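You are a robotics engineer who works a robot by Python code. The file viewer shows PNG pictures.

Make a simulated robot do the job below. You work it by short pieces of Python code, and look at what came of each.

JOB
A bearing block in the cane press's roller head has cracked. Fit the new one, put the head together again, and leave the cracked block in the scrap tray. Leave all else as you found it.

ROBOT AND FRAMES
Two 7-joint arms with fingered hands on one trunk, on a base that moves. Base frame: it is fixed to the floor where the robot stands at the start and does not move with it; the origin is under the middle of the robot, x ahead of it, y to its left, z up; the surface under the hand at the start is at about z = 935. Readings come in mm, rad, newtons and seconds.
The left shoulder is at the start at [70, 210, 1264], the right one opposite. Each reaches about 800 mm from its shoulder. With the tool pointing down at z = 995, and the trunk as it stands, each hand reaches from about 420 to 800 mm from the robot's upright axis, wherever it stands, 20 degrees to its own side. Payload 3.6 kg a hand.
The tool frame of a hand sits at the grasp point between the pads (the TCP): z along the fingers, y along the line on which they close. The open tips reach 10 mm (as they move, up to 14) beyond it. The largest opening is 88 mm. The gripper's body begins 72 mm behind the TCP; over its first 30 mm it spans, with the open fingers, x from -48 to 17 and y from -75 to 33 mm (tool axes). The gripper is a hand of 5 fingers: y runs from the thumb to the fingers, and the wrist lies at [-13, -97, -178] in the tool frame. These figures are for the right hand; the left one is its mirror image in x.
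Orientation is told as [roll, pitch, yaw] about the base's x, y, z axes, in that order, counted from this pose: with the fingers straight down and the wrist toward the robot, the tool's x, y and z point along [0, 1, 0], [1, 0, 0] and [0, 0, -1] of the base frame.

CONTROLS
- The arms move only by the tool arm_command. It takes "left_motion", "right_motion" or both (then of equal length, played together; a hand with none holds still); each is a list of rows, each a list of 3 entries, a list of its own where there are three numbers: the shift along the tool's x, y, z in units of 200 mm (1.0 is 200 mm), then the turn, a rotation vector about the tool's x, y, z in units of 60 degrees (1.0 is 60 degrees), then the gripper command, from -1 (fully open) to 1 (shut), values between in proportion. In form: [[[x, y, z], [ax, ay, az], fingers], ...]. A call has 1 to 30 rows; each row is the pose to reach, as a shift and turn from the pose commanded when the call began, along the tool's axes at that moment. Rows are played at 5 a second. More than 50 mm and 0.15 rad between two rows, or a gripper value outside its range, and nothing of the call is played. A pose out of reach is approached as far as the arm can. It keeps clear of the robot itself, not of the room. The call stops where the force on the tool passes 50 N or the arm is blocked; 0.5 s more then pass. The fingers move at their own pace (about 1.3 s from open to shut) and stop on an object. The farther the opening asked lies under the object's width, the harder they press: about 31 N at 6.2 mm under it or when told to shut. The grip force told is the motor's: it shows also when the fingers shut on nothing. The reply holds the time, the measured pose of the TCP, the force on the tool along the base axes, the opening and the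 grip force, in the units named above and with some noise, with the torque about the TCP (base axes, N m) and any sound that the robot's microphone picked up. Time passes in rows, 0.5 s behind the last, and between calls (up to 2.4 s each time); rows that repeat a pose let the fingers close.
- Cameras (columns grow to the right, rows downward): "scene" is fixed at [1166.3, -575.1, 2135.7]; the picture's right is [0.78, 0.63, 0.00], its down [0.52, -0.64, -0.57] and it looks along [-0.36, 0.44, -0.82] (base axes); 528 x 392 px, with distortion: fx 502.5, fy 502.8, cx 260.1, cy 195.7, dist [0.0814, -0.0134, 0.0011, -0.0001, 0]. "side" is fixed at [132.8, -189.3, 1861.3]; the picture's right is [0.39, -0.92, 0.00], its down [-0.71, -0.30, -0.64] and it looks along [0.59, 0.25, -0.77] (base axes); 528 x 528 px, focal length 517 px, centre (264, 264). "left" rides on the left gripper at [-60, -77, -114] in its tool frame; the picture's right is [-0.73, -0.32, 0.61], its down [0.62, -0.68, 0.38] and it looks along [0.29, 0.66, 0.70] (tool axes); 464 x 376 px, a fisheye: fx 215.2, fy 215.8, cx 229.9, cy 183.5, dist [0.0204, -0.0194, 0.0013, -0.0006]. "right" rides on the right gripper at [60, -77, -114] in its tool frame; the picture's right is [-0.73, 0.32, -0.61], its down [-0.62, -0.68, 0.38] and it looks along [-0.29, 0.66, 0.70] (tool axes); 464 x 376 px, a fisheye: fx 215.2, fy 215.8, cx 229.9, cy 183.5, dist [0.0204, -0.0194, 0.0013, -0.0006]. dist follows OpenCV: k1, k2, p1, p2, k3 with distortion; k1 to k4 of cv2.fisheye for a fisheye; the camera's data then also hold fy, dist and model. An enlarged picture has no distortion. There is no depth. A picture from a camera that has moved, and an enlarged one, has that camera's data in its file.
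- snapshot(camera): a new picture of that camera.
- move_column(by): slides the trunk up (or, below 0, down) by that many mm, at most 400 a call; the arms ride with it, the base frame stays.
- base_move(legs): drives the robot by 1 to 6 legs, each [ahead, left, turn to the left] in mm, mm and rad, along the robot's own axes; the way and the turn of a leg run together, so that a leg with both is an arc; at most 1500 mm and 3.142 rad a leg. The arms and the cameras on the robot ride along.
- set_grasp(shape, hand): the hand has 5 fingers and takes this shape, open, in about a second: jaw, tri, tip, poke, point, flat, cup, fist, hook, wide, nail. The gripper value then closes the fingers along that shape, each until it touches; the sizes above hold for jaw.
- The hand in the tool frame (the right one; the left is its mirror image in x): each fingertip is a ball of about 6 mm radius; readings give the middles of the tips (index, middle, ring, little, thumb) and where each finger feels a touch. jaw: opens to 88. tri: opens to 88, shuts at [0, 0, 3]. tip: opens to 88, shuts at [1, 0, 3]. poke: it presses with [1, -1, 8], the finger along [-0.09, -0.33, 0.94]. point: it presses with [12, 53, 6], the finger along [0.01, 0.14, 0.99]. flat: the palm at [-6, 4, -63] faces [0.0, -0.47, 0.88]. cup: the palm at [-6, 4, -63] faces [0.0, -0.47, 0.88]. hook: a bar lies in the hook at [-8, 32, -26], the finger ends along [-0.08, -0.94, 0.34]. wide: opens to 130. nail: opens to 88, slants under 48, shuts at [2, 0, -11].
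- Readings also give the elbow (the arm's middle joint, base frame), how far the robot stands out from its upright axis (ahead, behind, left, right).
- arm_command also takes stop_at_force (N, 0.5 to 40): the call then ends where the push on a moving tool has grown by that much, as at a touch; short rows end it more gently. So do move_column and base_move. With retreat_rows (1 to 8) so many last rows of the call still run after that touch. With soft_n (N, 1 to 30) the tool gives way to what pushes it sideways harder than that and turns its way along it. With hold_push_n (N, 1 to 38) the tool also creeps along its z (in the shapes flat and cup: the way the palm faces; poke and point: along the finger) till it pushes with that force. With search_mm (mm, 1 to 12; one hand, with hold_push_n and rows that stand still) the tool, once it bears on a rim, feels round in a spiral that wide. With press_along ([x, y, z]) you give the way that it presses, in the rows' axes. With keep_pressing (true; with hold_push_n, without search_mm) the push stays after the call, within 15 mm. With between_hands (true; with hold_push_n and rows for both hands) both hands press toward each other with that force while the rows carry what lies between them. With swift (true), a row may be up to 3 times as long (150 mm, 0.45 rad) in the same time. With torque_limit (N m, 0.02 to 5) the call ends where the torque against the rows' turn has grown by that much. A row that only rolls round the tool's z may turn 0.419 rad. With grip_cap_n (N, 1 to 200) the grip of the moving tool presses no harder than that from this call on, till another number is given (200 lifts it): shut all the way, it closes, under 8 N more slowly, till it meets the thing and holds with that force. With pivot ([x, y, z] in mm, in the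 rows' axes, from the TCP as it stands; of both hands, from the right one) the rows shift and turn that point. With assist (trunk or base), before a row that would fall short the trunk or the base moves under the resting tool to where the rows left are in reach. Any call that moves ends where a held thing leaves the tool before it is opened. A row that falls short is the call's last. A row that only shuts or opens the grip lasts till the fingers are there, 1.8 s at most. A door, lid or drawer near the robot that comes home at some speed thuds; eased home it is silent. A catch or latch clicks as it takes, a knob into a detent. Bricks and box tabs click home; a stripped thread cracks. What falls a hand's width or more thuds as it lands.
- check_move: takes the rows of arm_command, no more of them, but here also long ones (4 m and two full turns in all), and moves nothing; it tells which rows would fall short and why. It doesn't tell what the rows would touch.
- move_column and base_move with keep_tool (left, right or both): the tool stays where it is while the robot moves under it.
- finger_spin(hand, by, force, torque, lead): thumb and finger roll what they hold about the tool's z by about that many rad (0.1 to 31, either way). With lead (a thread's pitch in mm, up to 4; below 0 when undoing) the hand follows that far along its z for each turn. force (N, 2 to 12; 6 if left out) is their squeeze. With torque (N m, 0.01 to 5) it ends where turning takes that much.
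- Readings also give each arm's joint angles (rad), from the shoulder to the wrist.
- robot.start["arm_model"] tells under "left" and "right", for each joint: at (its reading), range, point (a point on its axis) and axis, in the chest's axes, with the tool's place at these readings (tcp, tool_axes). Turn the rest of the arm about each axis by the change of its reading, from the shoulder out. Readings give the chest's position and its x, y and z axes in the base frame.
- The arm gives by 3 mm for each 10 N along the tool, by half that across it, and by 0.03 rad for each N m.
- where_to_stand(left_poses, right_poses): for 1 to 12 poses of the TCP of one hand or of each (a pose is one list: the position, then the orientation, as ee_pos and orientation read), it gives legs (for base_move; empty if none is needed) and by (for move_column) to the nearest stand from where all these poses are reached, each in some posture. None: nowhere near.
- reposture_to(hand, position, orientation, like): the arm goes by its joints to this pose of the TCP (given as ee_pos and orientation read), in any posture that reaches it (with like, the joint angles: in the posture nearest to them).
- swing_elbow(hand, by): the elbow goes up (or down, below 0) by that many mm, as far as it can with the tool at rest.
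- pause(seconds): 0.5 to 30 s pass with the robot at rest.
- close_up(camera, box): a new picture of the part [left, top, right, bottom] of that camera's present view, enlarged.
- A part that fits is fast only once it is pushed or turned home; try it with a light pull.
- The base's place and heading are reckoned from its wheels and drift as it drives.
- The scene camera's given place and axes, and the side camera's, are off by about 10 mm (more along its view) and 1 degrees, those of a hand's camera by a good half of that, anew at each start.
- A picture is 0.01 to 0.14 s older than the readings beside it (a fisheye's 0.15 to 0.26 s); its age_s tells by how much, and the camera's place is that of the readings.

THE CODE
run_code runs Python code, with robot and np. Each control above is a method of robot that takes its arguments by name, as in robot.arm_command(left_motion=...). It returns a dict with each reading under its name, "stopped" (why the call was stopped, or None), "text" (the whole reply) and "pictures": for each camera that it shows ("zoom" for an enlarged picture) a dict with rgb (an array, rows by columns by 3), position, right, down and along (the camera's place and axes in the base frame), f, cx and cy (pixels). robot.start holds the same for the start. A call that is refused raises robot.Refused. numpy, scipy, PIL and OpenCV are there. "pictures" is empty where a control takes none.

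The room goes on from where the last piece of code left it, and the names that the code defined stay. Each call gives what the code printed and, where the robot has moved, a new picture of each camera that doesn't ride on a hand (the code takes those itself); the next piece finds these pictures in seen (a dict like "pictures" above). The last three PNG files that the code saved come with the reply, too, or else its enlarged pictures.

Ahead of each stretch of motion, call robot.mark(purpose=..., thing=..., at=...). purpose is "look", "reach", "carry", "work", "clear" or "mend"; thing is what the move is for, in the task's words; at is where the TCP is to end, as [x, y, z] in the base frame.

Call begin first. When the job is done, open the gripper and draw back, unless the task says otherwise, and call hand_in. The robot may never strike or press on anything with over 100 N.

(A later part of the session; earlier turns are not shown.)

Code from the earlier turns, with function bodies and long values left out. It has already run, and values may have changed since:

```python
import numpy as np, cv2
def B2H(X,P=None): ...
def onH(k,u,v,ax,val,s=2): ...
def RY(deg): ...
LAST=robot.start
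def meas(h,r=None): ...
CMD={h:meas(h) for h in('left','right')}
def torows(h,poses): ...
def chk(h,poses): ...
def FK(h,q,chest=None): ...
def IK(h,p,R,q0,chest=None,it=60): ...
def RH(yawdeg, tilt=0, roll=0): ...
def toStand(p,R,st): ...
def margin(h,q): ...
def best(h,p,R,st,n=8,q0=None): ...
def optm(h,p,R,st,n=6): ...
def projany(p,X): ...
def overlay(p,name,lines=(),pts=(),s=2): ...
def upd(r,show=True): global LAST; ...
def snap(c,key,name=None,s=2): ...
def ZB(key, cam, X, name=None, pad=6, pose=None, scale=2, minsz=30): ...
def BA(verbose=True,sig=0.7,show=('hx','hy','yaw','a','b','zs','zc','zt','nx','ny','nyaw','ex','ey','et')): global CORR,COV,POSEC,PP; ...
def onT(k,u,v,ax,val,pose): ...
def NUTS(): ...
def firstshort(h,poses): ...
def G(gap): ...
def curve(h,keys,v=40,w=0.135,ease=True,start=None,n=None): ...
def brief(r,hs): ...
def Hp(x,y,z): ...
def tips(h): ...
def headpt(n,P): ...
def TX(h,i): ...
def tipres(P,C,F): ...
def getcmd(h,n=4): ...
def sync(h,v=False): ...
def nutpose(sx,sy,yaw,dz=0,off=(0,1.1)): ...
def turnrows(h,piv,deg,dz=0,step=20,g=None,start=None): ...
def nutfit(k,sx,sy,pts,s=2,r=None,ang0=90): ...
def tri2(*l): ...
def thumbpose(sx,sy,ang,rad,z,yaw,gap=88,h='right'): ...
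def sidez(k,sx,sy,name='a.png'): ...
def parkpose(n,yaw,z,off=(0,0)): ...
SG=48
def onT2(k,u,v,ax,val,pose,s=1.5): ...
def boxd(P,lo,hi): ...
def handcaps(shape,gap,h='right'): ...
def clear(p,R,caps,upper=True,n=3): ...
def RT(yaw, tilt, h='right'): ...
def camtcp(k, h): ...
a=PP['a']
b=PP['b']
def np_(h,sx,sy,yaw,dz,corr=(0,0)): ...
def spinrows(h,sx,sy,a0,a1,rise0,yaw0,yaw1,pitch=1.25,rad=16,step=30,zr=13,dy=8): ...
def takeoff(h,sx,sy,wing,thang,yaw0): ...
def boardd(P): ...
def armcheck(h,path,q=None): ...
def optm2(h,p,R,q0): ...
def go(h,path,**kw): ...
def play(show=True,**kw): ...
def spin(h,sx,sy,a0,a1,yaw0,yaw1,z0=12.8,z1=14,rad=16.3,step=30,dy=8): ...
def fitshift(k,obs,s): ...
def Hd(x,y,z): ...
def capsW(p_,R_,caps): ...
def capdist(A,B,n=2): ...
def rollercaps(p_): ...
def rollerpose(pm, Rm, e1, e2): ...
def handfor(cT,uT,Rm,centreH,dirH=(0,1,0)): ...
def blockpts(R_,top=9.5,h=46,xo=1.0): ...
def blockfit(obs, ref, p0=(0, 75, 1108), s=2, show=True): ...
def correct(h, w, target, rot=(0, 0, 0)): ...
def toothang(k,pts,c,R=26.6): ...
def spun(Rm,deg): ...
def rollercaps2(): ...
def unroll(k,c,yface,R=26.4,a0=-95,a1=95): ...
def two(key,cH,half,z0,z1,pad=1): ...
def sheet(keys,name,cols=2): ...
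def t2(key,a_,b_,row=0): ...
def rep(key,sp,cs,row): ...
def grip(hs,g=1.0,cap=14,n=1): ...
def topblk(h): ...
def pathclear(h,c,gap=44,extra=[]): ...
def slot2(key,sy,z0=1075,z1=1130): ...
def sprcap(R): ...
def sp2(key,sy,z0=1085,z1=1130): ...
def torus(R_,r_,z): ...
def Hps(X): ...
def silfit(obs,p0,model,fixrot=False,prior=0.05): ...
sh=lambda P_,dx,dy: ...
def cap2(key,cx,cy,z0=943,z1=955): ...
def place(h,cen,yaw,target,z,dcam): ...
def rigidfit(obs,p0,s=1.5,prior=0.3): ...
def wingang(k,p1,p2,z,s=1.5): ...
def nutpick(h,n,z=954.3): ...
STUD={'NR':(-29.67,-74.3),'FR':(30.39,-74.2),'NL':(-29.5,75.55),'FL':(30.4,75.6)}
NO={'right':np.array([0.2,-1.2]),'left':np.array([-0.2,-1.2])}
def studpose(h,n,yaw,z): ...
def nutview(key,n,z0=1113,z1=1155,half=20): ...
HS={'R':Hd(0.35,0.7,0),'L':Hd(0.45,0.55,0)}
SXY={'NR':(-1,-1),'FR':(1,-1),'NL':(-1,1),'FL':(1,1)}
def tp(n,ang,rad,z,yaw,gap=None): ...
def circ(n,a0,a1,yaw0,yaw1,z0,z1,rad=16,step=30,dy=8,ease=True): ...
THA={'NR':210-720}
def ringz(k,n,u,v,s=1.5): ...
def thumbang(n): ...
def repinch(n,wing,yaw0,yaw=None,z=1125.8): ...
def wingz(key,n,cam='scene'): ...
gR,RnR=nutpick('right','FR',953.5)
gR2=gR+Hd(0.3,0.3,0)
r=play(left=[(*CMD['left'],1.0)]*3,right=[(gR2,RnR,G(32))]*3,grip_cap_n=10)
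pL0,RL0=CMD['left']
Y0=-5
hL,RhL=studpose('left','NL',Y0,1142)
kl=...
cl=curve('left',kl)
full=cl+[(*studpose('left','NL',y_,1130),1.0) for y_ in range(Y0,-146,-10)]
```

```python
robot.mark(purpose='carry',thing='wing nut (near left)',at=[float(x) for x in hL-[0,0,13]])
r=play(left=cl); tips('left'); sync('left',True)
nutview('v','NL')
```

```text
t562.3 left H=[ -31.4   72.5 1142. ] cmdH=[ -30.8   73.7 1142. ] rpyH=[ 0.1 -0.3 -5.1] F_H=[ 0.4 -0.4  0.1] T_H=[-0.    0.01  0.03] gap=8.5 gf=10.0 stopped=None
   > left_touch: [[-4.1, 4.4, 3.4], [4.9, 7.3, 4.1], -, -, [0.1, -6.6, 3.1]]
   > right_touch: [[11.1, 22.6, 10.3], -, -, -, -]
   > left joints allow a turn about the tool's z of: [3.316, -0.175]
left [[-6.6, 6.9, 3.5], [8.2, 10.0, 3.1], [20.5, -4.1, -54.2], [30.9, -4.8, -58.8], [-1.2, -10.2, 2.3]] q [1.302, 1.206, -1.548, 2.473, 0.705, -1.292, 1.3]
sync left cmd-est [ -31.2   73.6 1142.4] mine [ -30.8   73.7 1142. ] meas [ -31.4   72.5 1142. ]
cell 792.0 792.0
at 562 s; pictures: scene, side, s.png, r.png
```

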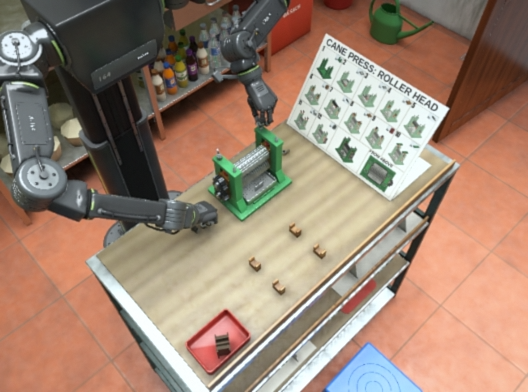

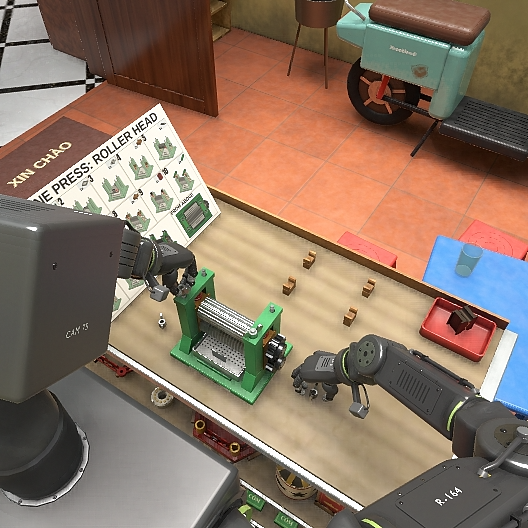

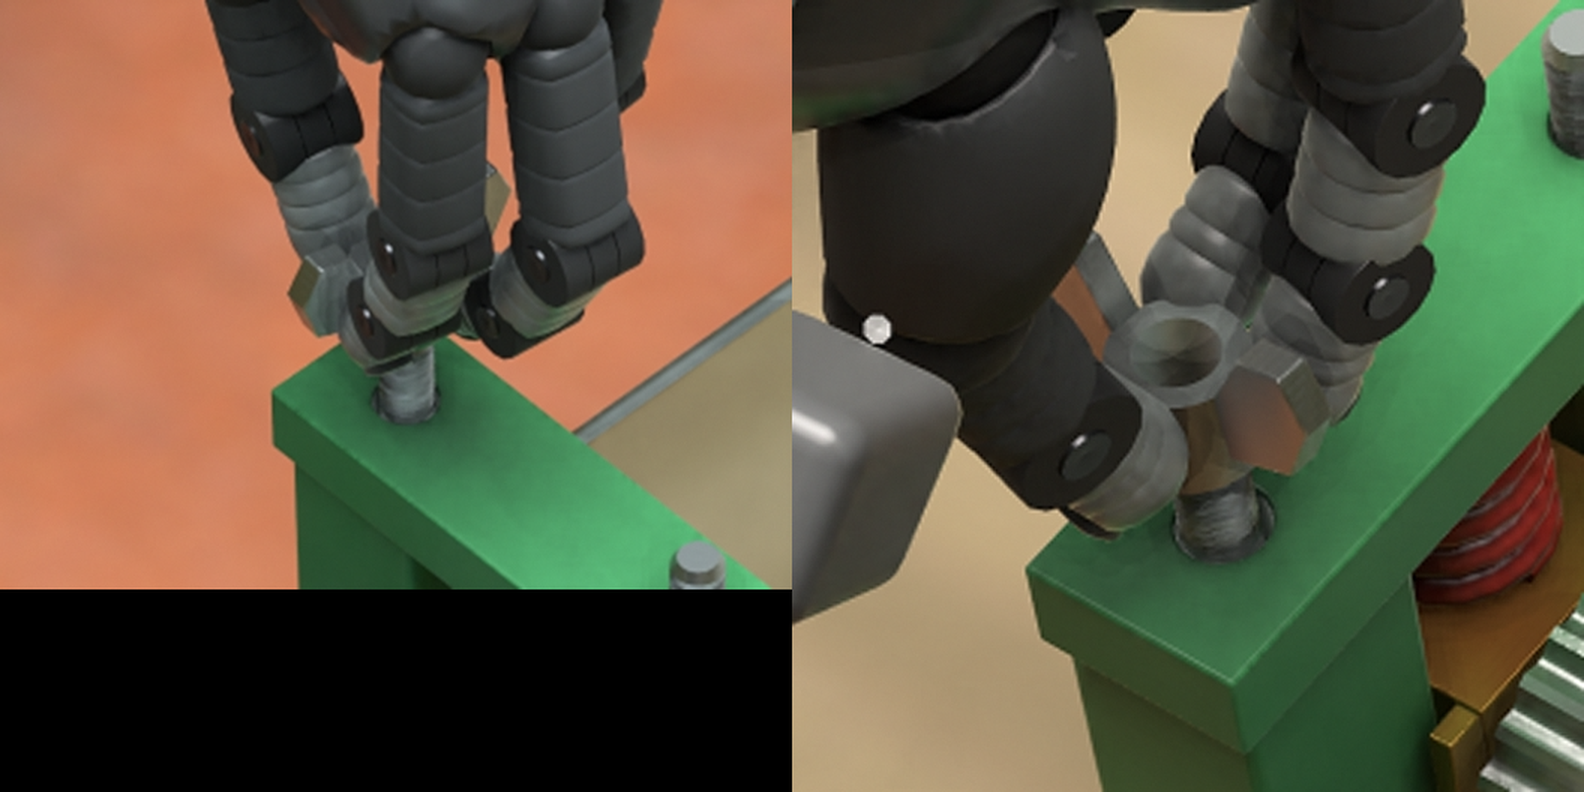

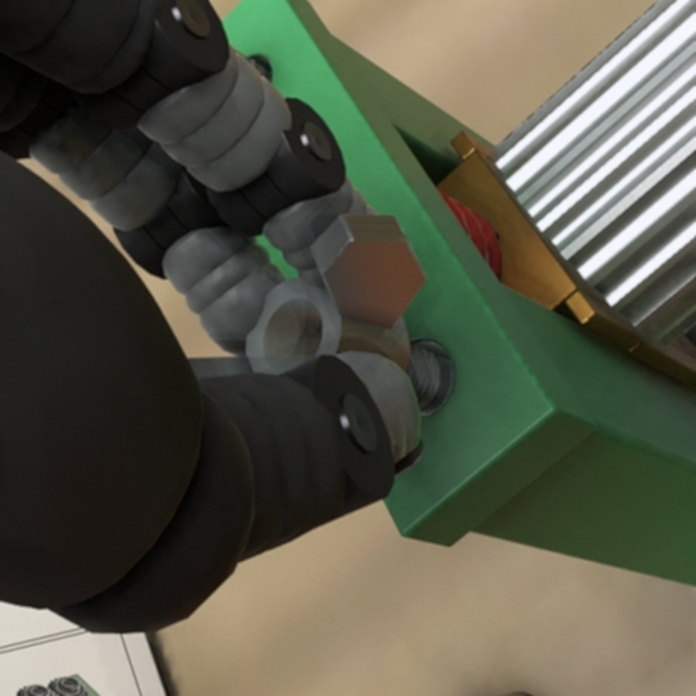

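```python
print('corners',tri2(('v_si',1236-792,684,1.5),('v_h',553,408,1.5)),tri2(('v_si',1027-792,568,1.5),('v_h',403,535,1.5)))
print('corner side',onH('v_si',1236-792,684,'z',1113.5,1.5),'hand',onH('v_h',553,408,'z',1113.5,1.5))
print('ring',tri2(('v_si',1177-792,352,1.5),('v_h',294,330,1.5)))
print('wing',tri2(('v_si',1276-792,361,1.5),('v_h',333,240,1.5)), tri2(('v_si',1276-792,361,1.5),('v_sc',315,266,1.5)))
for z in (1141,1142,1143): print(z,onH('v_si',1177-792,352,'z',z,1.5))
ZB('w','side',[Hp(-29.5+x,75.5+y,z) for x in(-12,12) for y in(-14,14) for z in(1128,1150)],'a.png',pad=0,minsz=16)
```

```text
corners (array([ -42.12,   63.9 , 1110.68]), [0.19, 0.19]) (array([ -41.88,   90.29, 1109.72]), [0.11, 0.11])
corner side [ -43.74   62.35 1113.5 ] hand [ -43.19   63.08 1113.5 ]
ring (array([ -32.85,   73.17, 1146.85]), [0.27, 0.27])
wing (array([ -31.04,   62.  , 1151.56]), [0.39, 0.39]) (array([ -31.32,   60.98, 1150.89]), [0.92, 0.92])
1141 [ -29.94   76.35 1141.  ]
1142 [ -30.47   75.76 1142.  ]
1143 [ -31.01   75.17 1143.  ]
at 562 s; pictures: a.png
```

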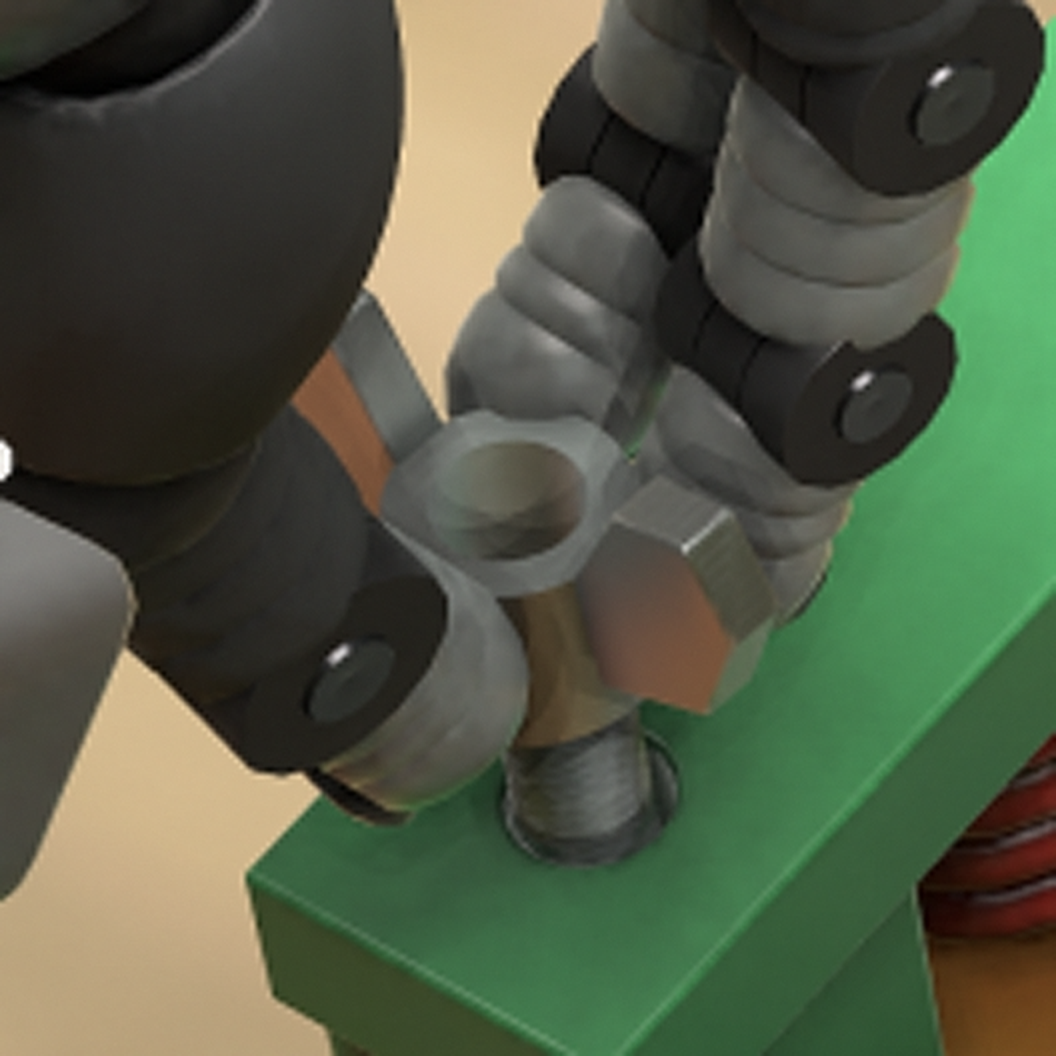

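```python
p=CMD['left'][0]+Hd(0.95,0.15,0); RhL=CMD['left'][1]
cl=[(p+[0,0,z],RhL,1.0) for z in(-1.5,-4,-7,-10,-12.3,-13.8,-15)]
r=play(left=cl,stop_at_force=3); tips('left')
nutview('v','NL',1110,1142)
```

```text
t564.2 left H=[ -29.7   73.2 1130.1] cmdH=[ -30.2   74.  1130.2] rpyH=[ 0.1 -0.1 -4.9] F_H=[-1.  -0.4 -0.7] T_H=[-0.01 -0.   -0.01] gap=7.9 gf=9.6 stopped=stopped in row 7 (left hand): the force on the tool changed by as much as was asked; the commanded pose now lies on the row's line, as far along as the tool got
   > left_touch: [[-3.6, 3.7, 4.3], [6.0, 7.3, 4.0], -, -, [1.4, -6.6, 2.5]]
   > right_touch: [[9.6, 22.2, 10.0], -, -, -, -]
   > left joints allow a turn about the tool's z of: [3.84, -0.175]
   > stopped in row 7 (left hand): the force on the tool changed by as much as was asked; the commanded pose now lies on the row's line, as far along as the tool got
left [[-7.9, 5.8, 2.6], [6.7, 9.4, 2.0], [20.5, -4.1, -54.2], [30.9, -4.8, -58.8], [1.0, -10.7, 1.4]] q [1.269, 1.194, -1.56, 2.452, 0.663, -1.276, 1.311]
cell 792.0 792.0
at 564 s; pictures: scene, side, s.png, r.png
```

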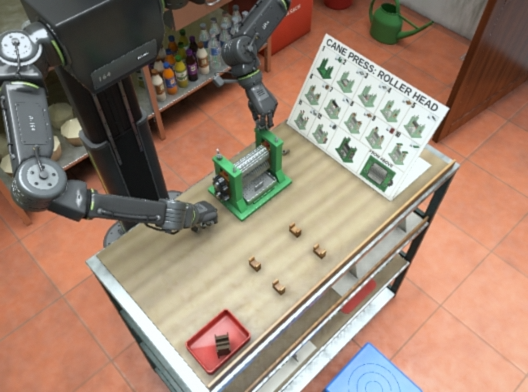

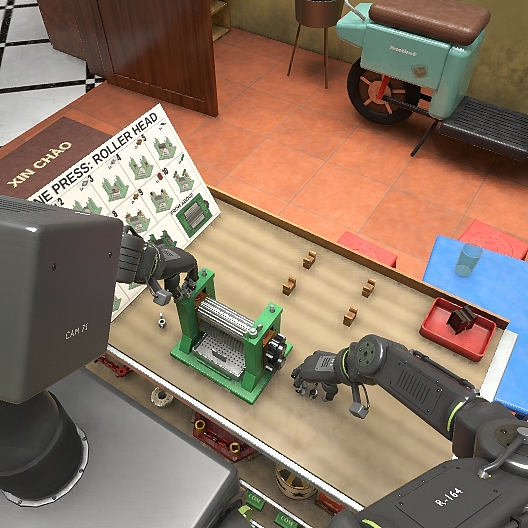

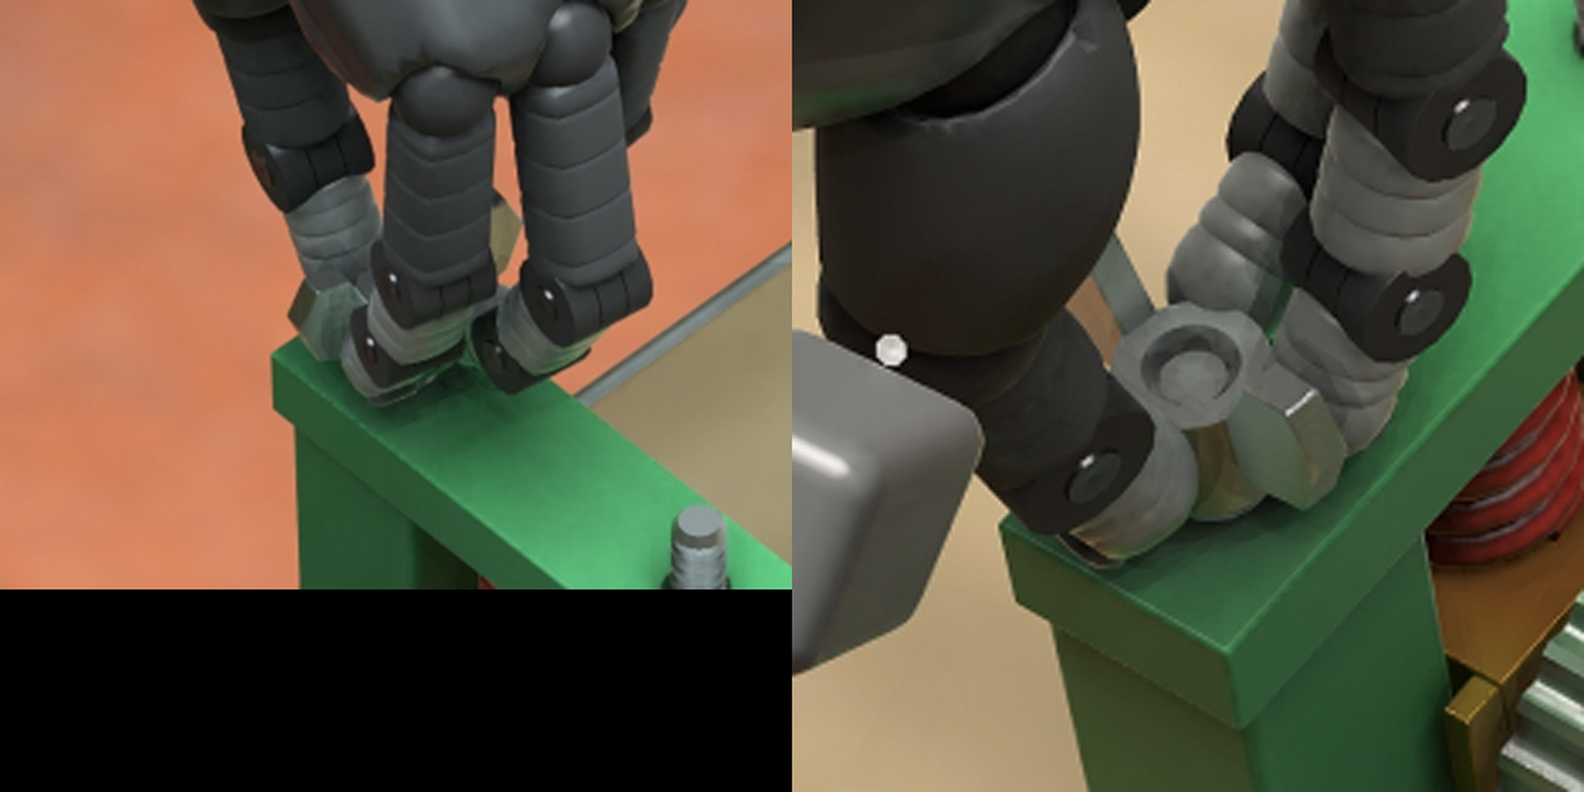

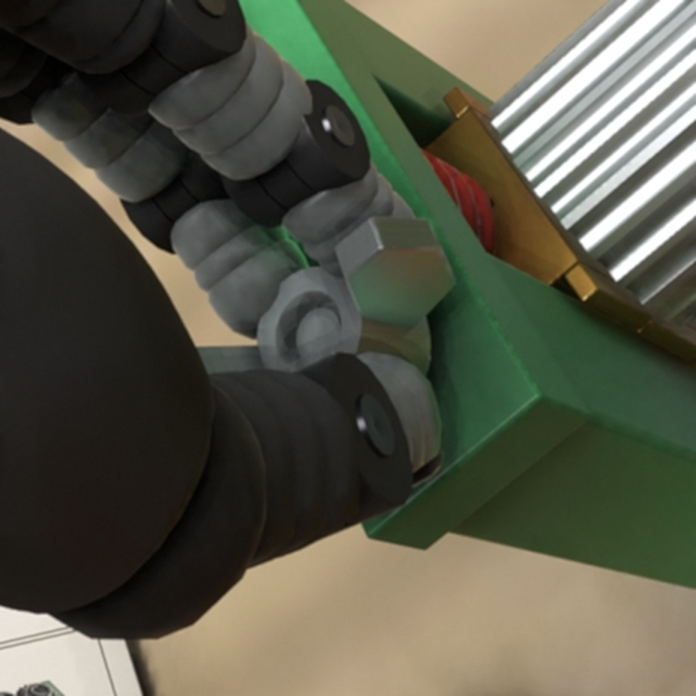

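```python
W0={'NL':np.degrees(np.arctan2(*(onH('v_si',1283-792,383,'z',1138,1.5)[:2]-STUD['NL'])[::-1]))}; print(W0)
NO['left']=np.array([0.9,0.5])
rows=turnrows('left',NO['left'],-100,0,step=15)
print(len(rows),firstshort('left',rows))
robot.mark(purpose='work',thing='wing nut (near left)',at=[float(x) for x in rows[-1][0]])
r=play(left=rows,hold_push_n=3,torque_limit=0.25); tips('left')
nutview('v','NL',1110,1142)
```

```text
{'NL': -97.10852640585877}
8 (None, 'ok')
t566.5 left H=[ -30.8   75.5 1127.6] cmdH=[ -29.8   75.  1128.1] rpyH=[   0.1   -0.2 -104.9] F_H=[-3.4  1.8  4.2] T_H=[-0.05  0.    0.  ] gap=8.6 gf=10.1 stopped=None
   > left_touch: [[-5.0, 4.4, 4.5], [5.5, 6.7, 5.6], -, -, [-0.1, -7.0, 3.1]]
   > left joints allow a turn about the tool's z of: [2.094, -1.92]
left [[-6.9, 6.9, 3.0], [7.2, 9.8, 2.2], [20.5, -4.1, -54.2], [30.9, -4.8, -58.8], [-3.0, -10.9, 2.4]] q [1.314, 1.126, -1.494, 1.911, 2.014, -1.164, -1.199]
cell 792.0 792.0
at 567 s; pictures: scene, side, s.png, r.png
```

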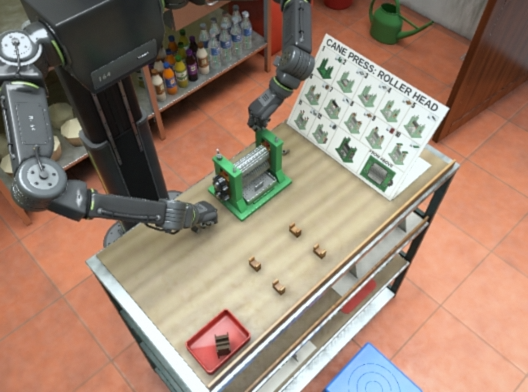

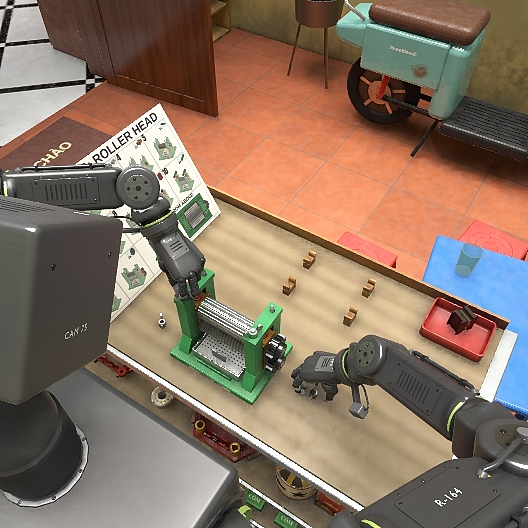

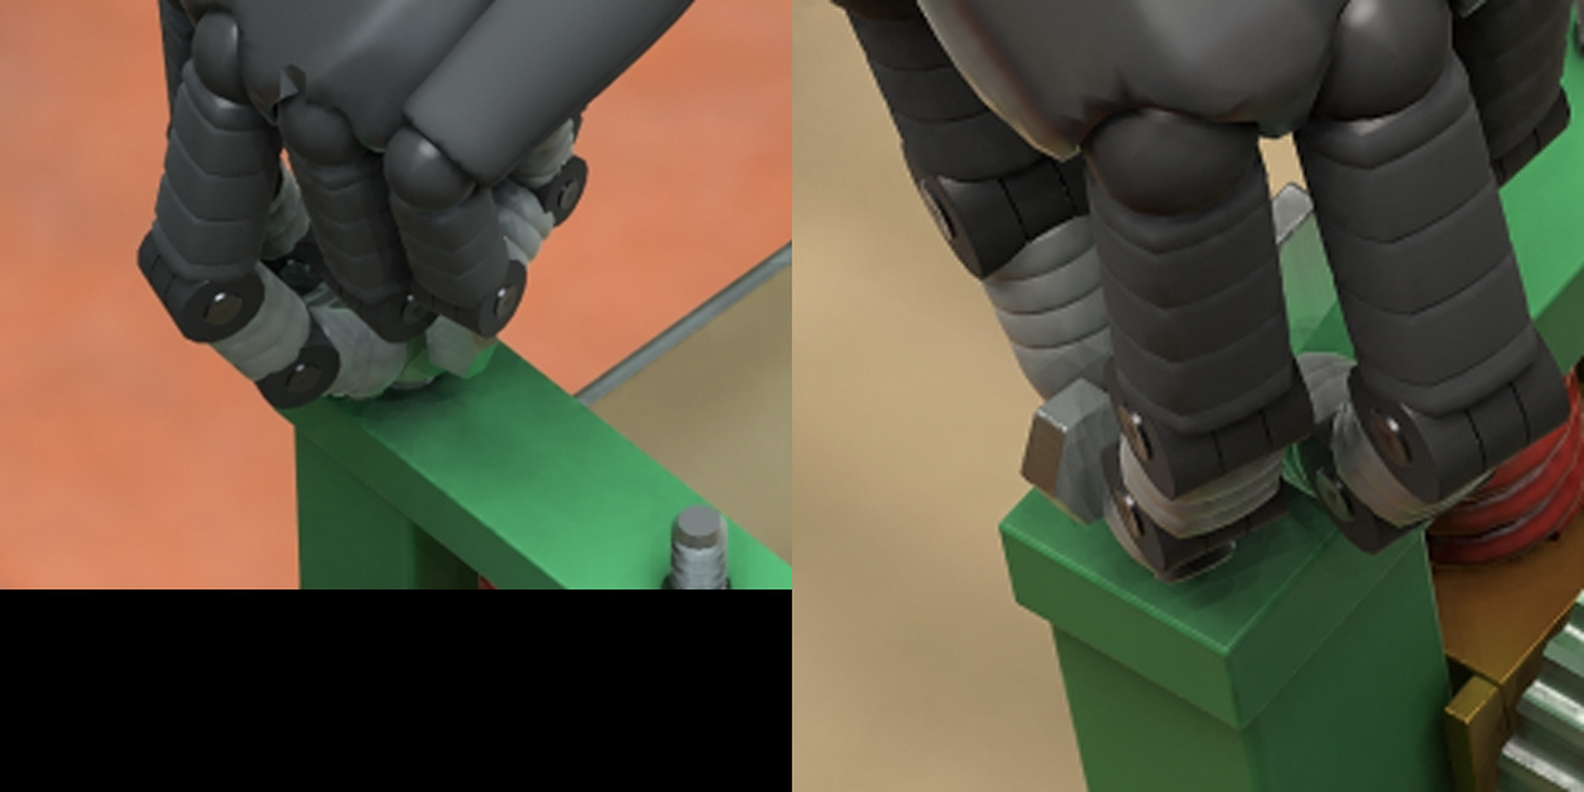

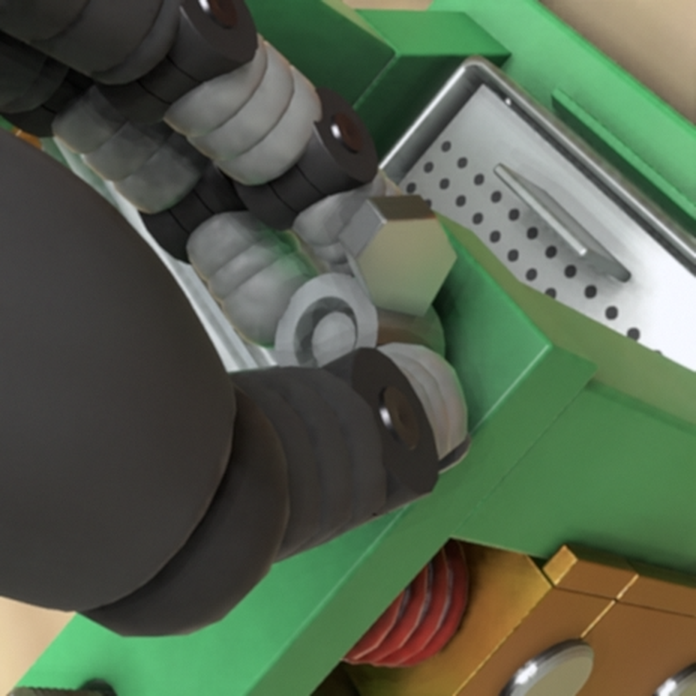

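```python
sync('left',True)
p0_,R0_=CMD['left']
r=play(left=[(p0_,R0_,G(SG))],grip_cap_n=200)
rows=[tp('NL',72,22,1128,-100),tp('NL',60,17,1127.8,-95)]+circ('NL',60,60-840,-95,-90,1127.8,1127.3,ease=False)
THA['NL']=60-840
print(len(rows),firstshort('left',rows))
r=play(left=rows); tips('left')
nutview('v','NL',1110,1138,16)
```

```text
sync left cmd-est [ -29.8   75.  1128.1] mine [ -29.8   75.  1128.1] meas [ -30.8   75.5 1127.6]
t569.0 left H=[ -30.4   75.4 1128.8] cmdH=[ -29.8   75.  1128.1] rpyH=[   0.    -0.1 -105. ] F_H=[ 1.   0.4 -0.5] T_H=[-0.    0.02  0.01] gap=48.3 gf=0.0 stopped=None
   > left_mean force: [-0.47, 0.39, 0.77]
   > right_mean force: [-0.2, -0.01, 1.2]
   > right_touch: [[11.5, 22.0, 9.7], -, -, -, -]
   > left joints allow a turn about the tool's z of: [2.094, -1.92]
30 (None, 'ok')
t575.7 left H=[ -20.2   32.3 1128.2] cmdH=[ -21.9   30.9 1128.5] rpyH=[ -0.2   0.1 -90.4] F_H=[1.  2.6 0.3] T_H=[ 0.    0.   -0.03] gap=47.7 gf=0.0 stopped=None
   > left_touch: [-, -, -, -, [-0.8, -27.9, 1.8]]
   > right_touch: [[10.2, 22.9, 10.2], -, -, -, -]
   > left joints allow a turn about the tool's z of: [2.443, -1.571]
left [[-6.8, 29.7, 3.3], [7.1, 30.1, 3.3], [21.3, -6.6, -46.0], [30.0, -6.5, -51.7], [4.5, -29.7, 2.7]] q [1.318, 1.073, -1.506, 1.997, 1.845, -0.984, -0.801]
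cell 792.0 792.0
at 576 s; pictures: scene, side, s.png, r.png
```

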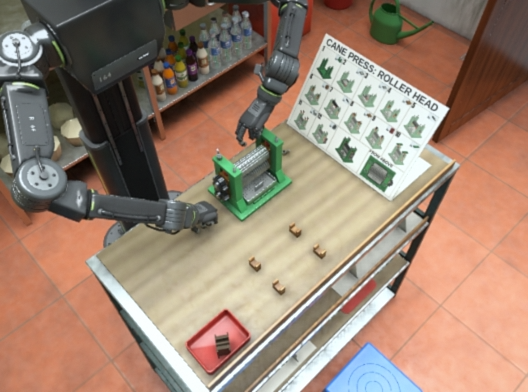

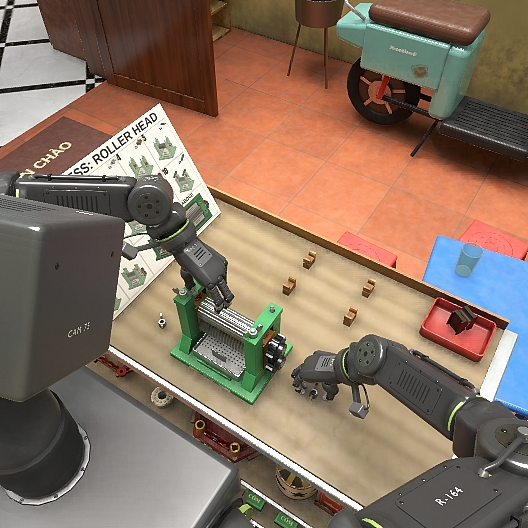

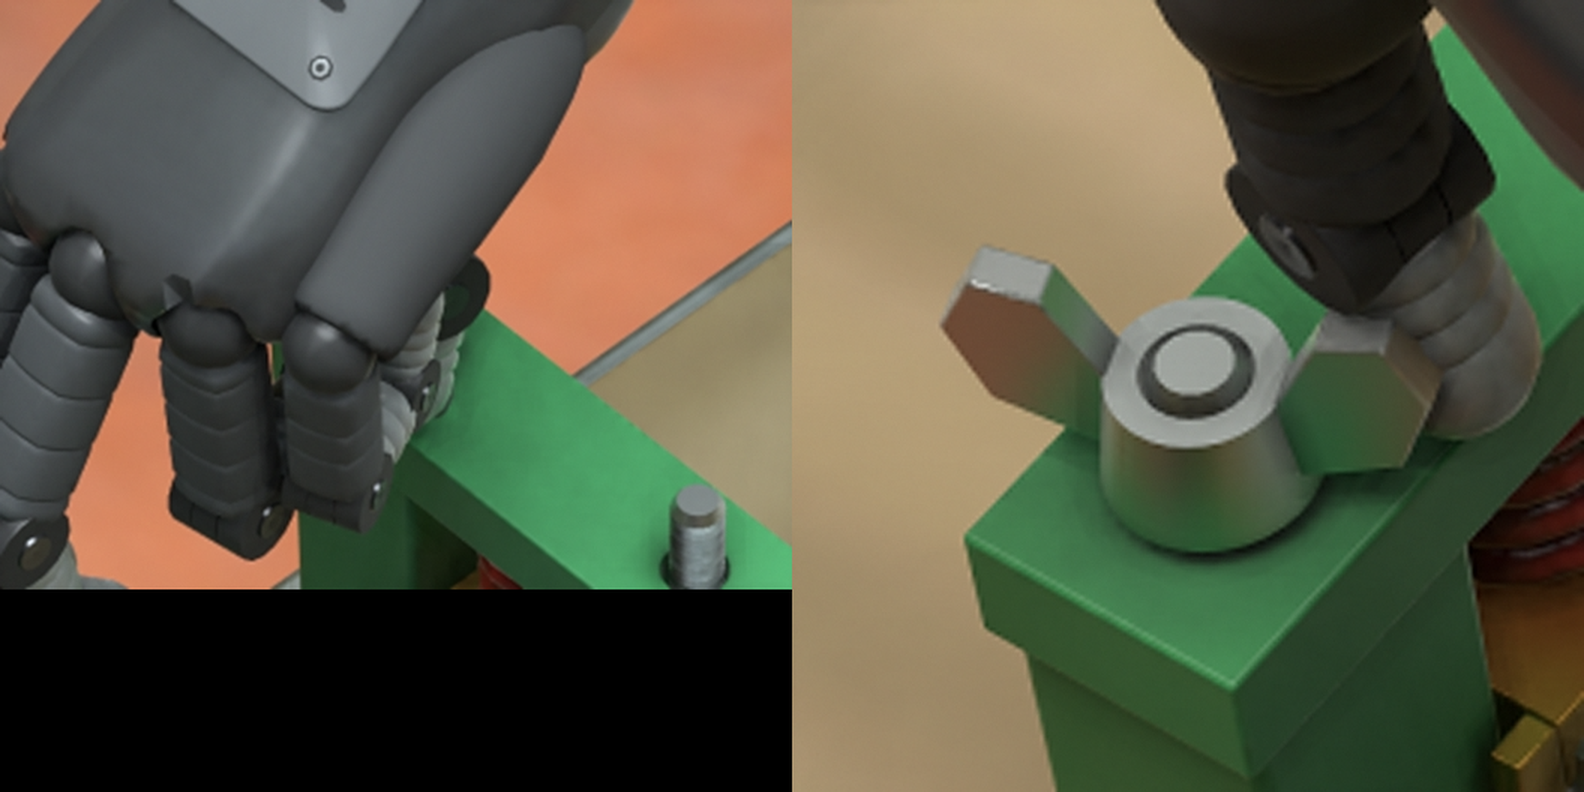

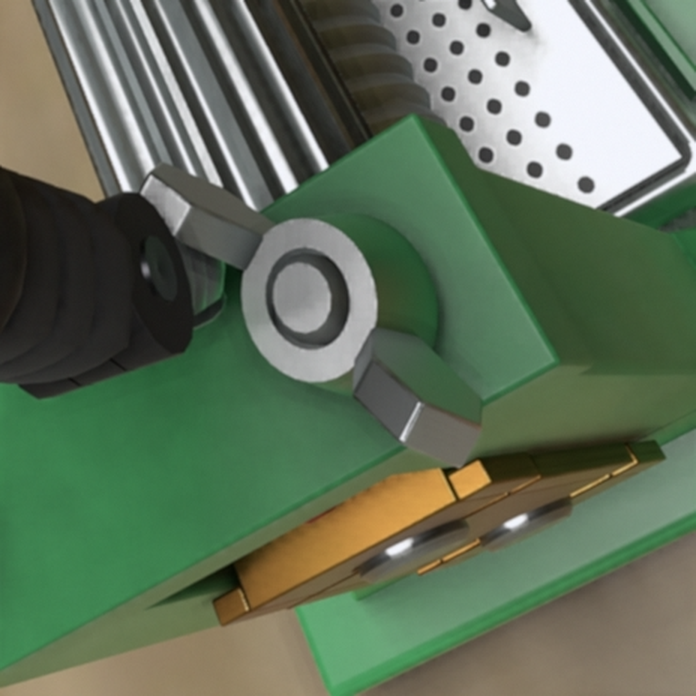

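```python
print('ring',ringz('v_si','NL',1196-792,372),'stud',ringz('v_si','NL',1193-792,365))
print('wing',wingang('v_si',(1352-792,333),(1012-792,274),1135.2))
tb_=onH('v_si',1470-792,365,'z',1126,1.5); print('thumb cam',tb_,tb_[:2]-STUD['NL'])
pm,Rm=meas('left'); print('thumb arm',B2H(pm+Rm@np.array(LAST['left_fingertips'][4])), 'aim',np.array(SXY['NL'])*[a,b]+B2H(Hp(0,0,0)+HS['L'])[:2]+16*np.array([.5,-.866]))
```

```text
ring (1126.86, array([ 1.3, -0.3])) stud (1127.76, array([ 2.8, -0.6]))
wing (-69.2, array([ -29.6,   75.7, 1135.2]), 13.1)
thumb cam [ -17.58   59.41 1126.  ] [ 11.92 -16.14]
thumb arm [ -15.52   61.92 1125.51] aim [-21.57  61.69]
at 576 s; pictures: none, as the robot has not moved
```

```python
a0=THA['NL']
rows=[tp('NL',a0+14,14.3,1127.6,-90)]+circ('NL',a0+14,a0-600,-90,-90,1127.6,1127,rad=14.5,ease=False)
THA['NL']=a0-600
r=play(left=rows); tips('left')
nutview('v','NL',1110,1138,16)
```

```text
t580.7 left H=[ -24.8   57.2 1128.9] cmdH=[ -22.6   57.3 1128.2] rpyH=[ -0.3   0.  -90.1] F_H=[-5.3 -1.1 -0.5] T_H=[-0.02 -0.    0.22] gap=50.9 gf=0.0 stopped=None
   > left_touch: [-, -, -, -, [0.0, -33.0, -0.7]]
   > left joints allow a turn about the tool's z of: [2.443, -1.571]
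left [[-6.8, 29.7, 3.3], [7.1, 30.1, 3.3], [21.3, -6.6, -46.0], [30.0, -6.5, -51.7], [-6.0, -34.4, 3.4]] q [1.295, 1.138, -1.487, 1.99, 1.883, -1.007, -0.878]
cell 792.0 792.0
at 581 s; pictures: scene, side, s.png, r.png
```

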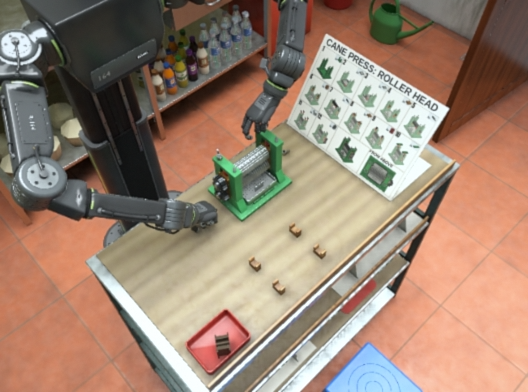

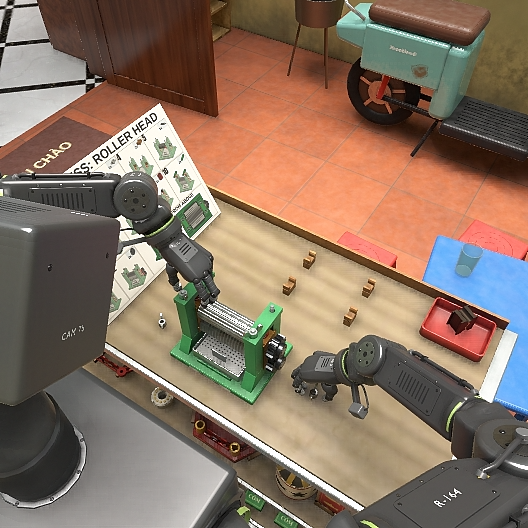

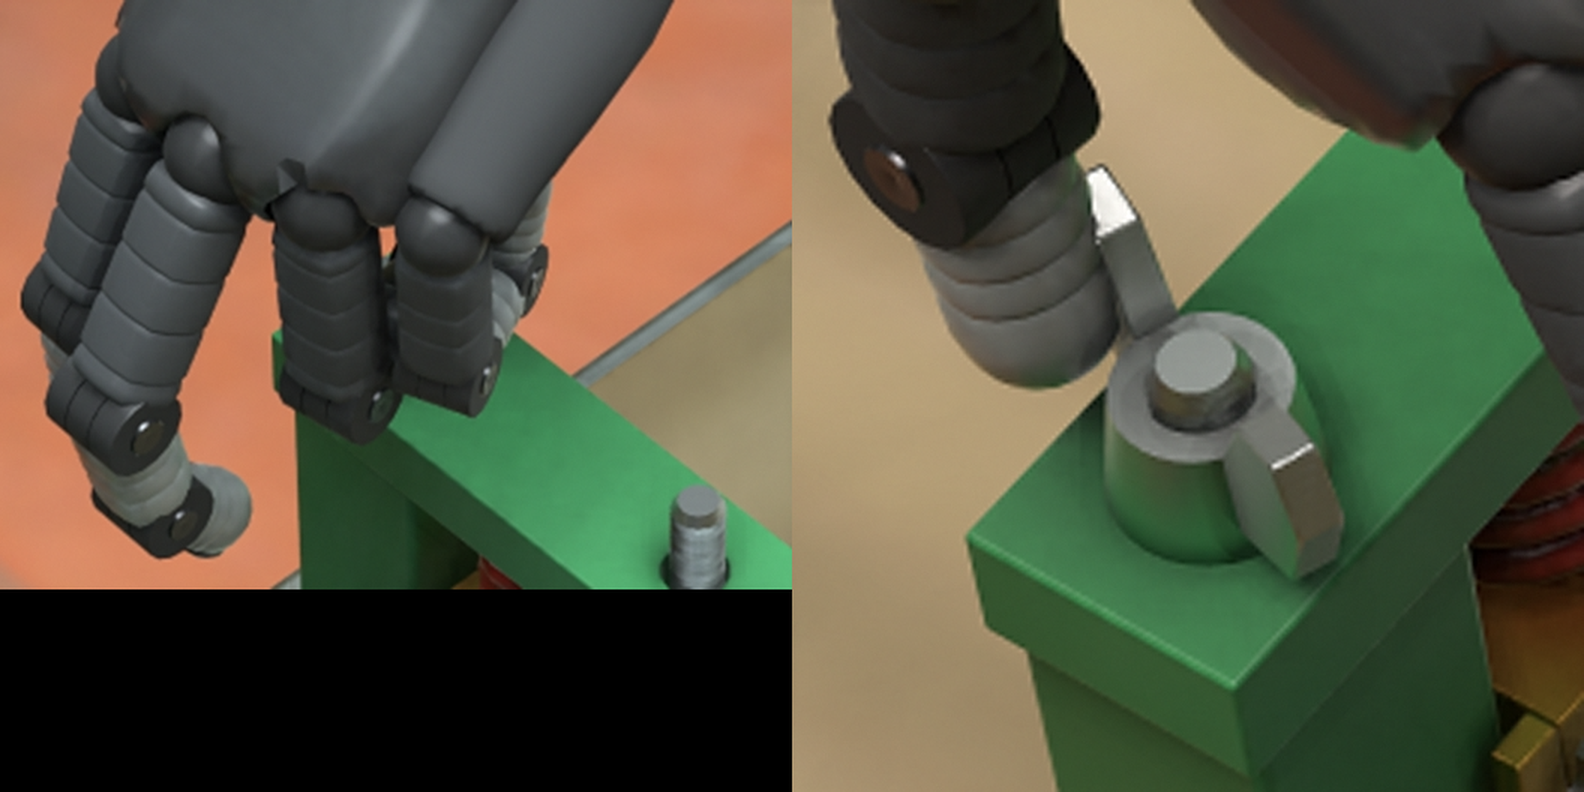

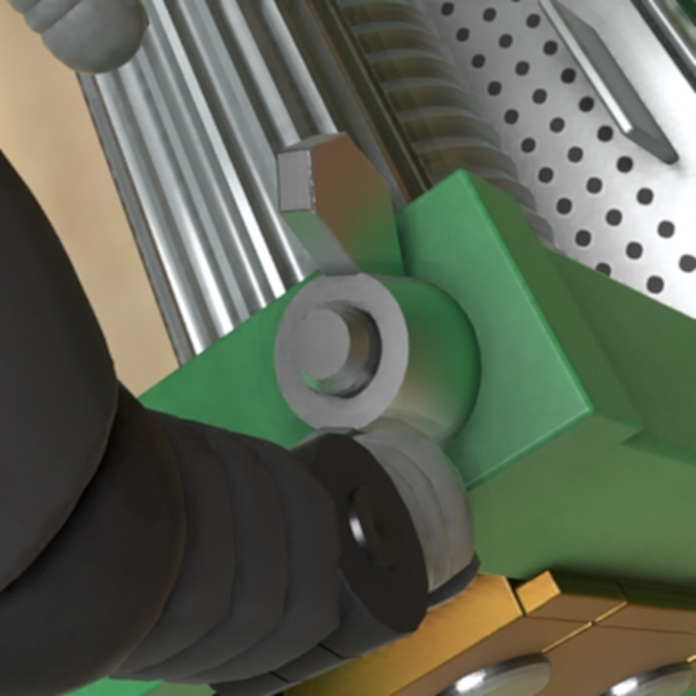

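```python
a0=THA['NL']
rows=circ('NL',a0,a0-225,-90,-80,1127,1126.6,rad=14.5,ease=False)
r=play(left=rows,stop_at_force=9); tips('left'); print(thumbang('NL'))
nutview('v','NL',1110,1138,16)
```

```text
t583.3 left H=[ -17.5   49.5 1128. ] cmdH=[ -13.8   45.4 1127.6] rpyH=[ -0.1   0.4 -79.2] F_H=[-9.5 11.4  1.1] T_H=[0.07 0.02 0.29] gap=52.2 gf=0.0 stopped=stopped in row 4 (left hand): the force on the tool changed by as much as was asked; the commanded pose now lies on the row's line, as far along as the tool got
   > left_touch: [-, -, -, -, [3.2, -33.3, 2.4]]
   > left joints allow a turn about the tool's z of: [2.443, -1.396]
   > stopped in row 4 (left hand): the force on the tool changed by as much as was asked; the commanded pose now lies on the row's line, as far along as the tool got
left [[-6.8, 29.7, 3.3], [7.1, 30.1, 3.3], [21.3, -6.6, -46.0], [30.0, -6.5, -51.7], [2.2, -37.4, 1.9]] q [1.344, 1.134, -1.55, 2.035, 1.752, -0.899, -0.611]
(0.7, 10.3)
cell 792.0 792.0
at 583 s; pictures: scene, side, s.png, r.png
```

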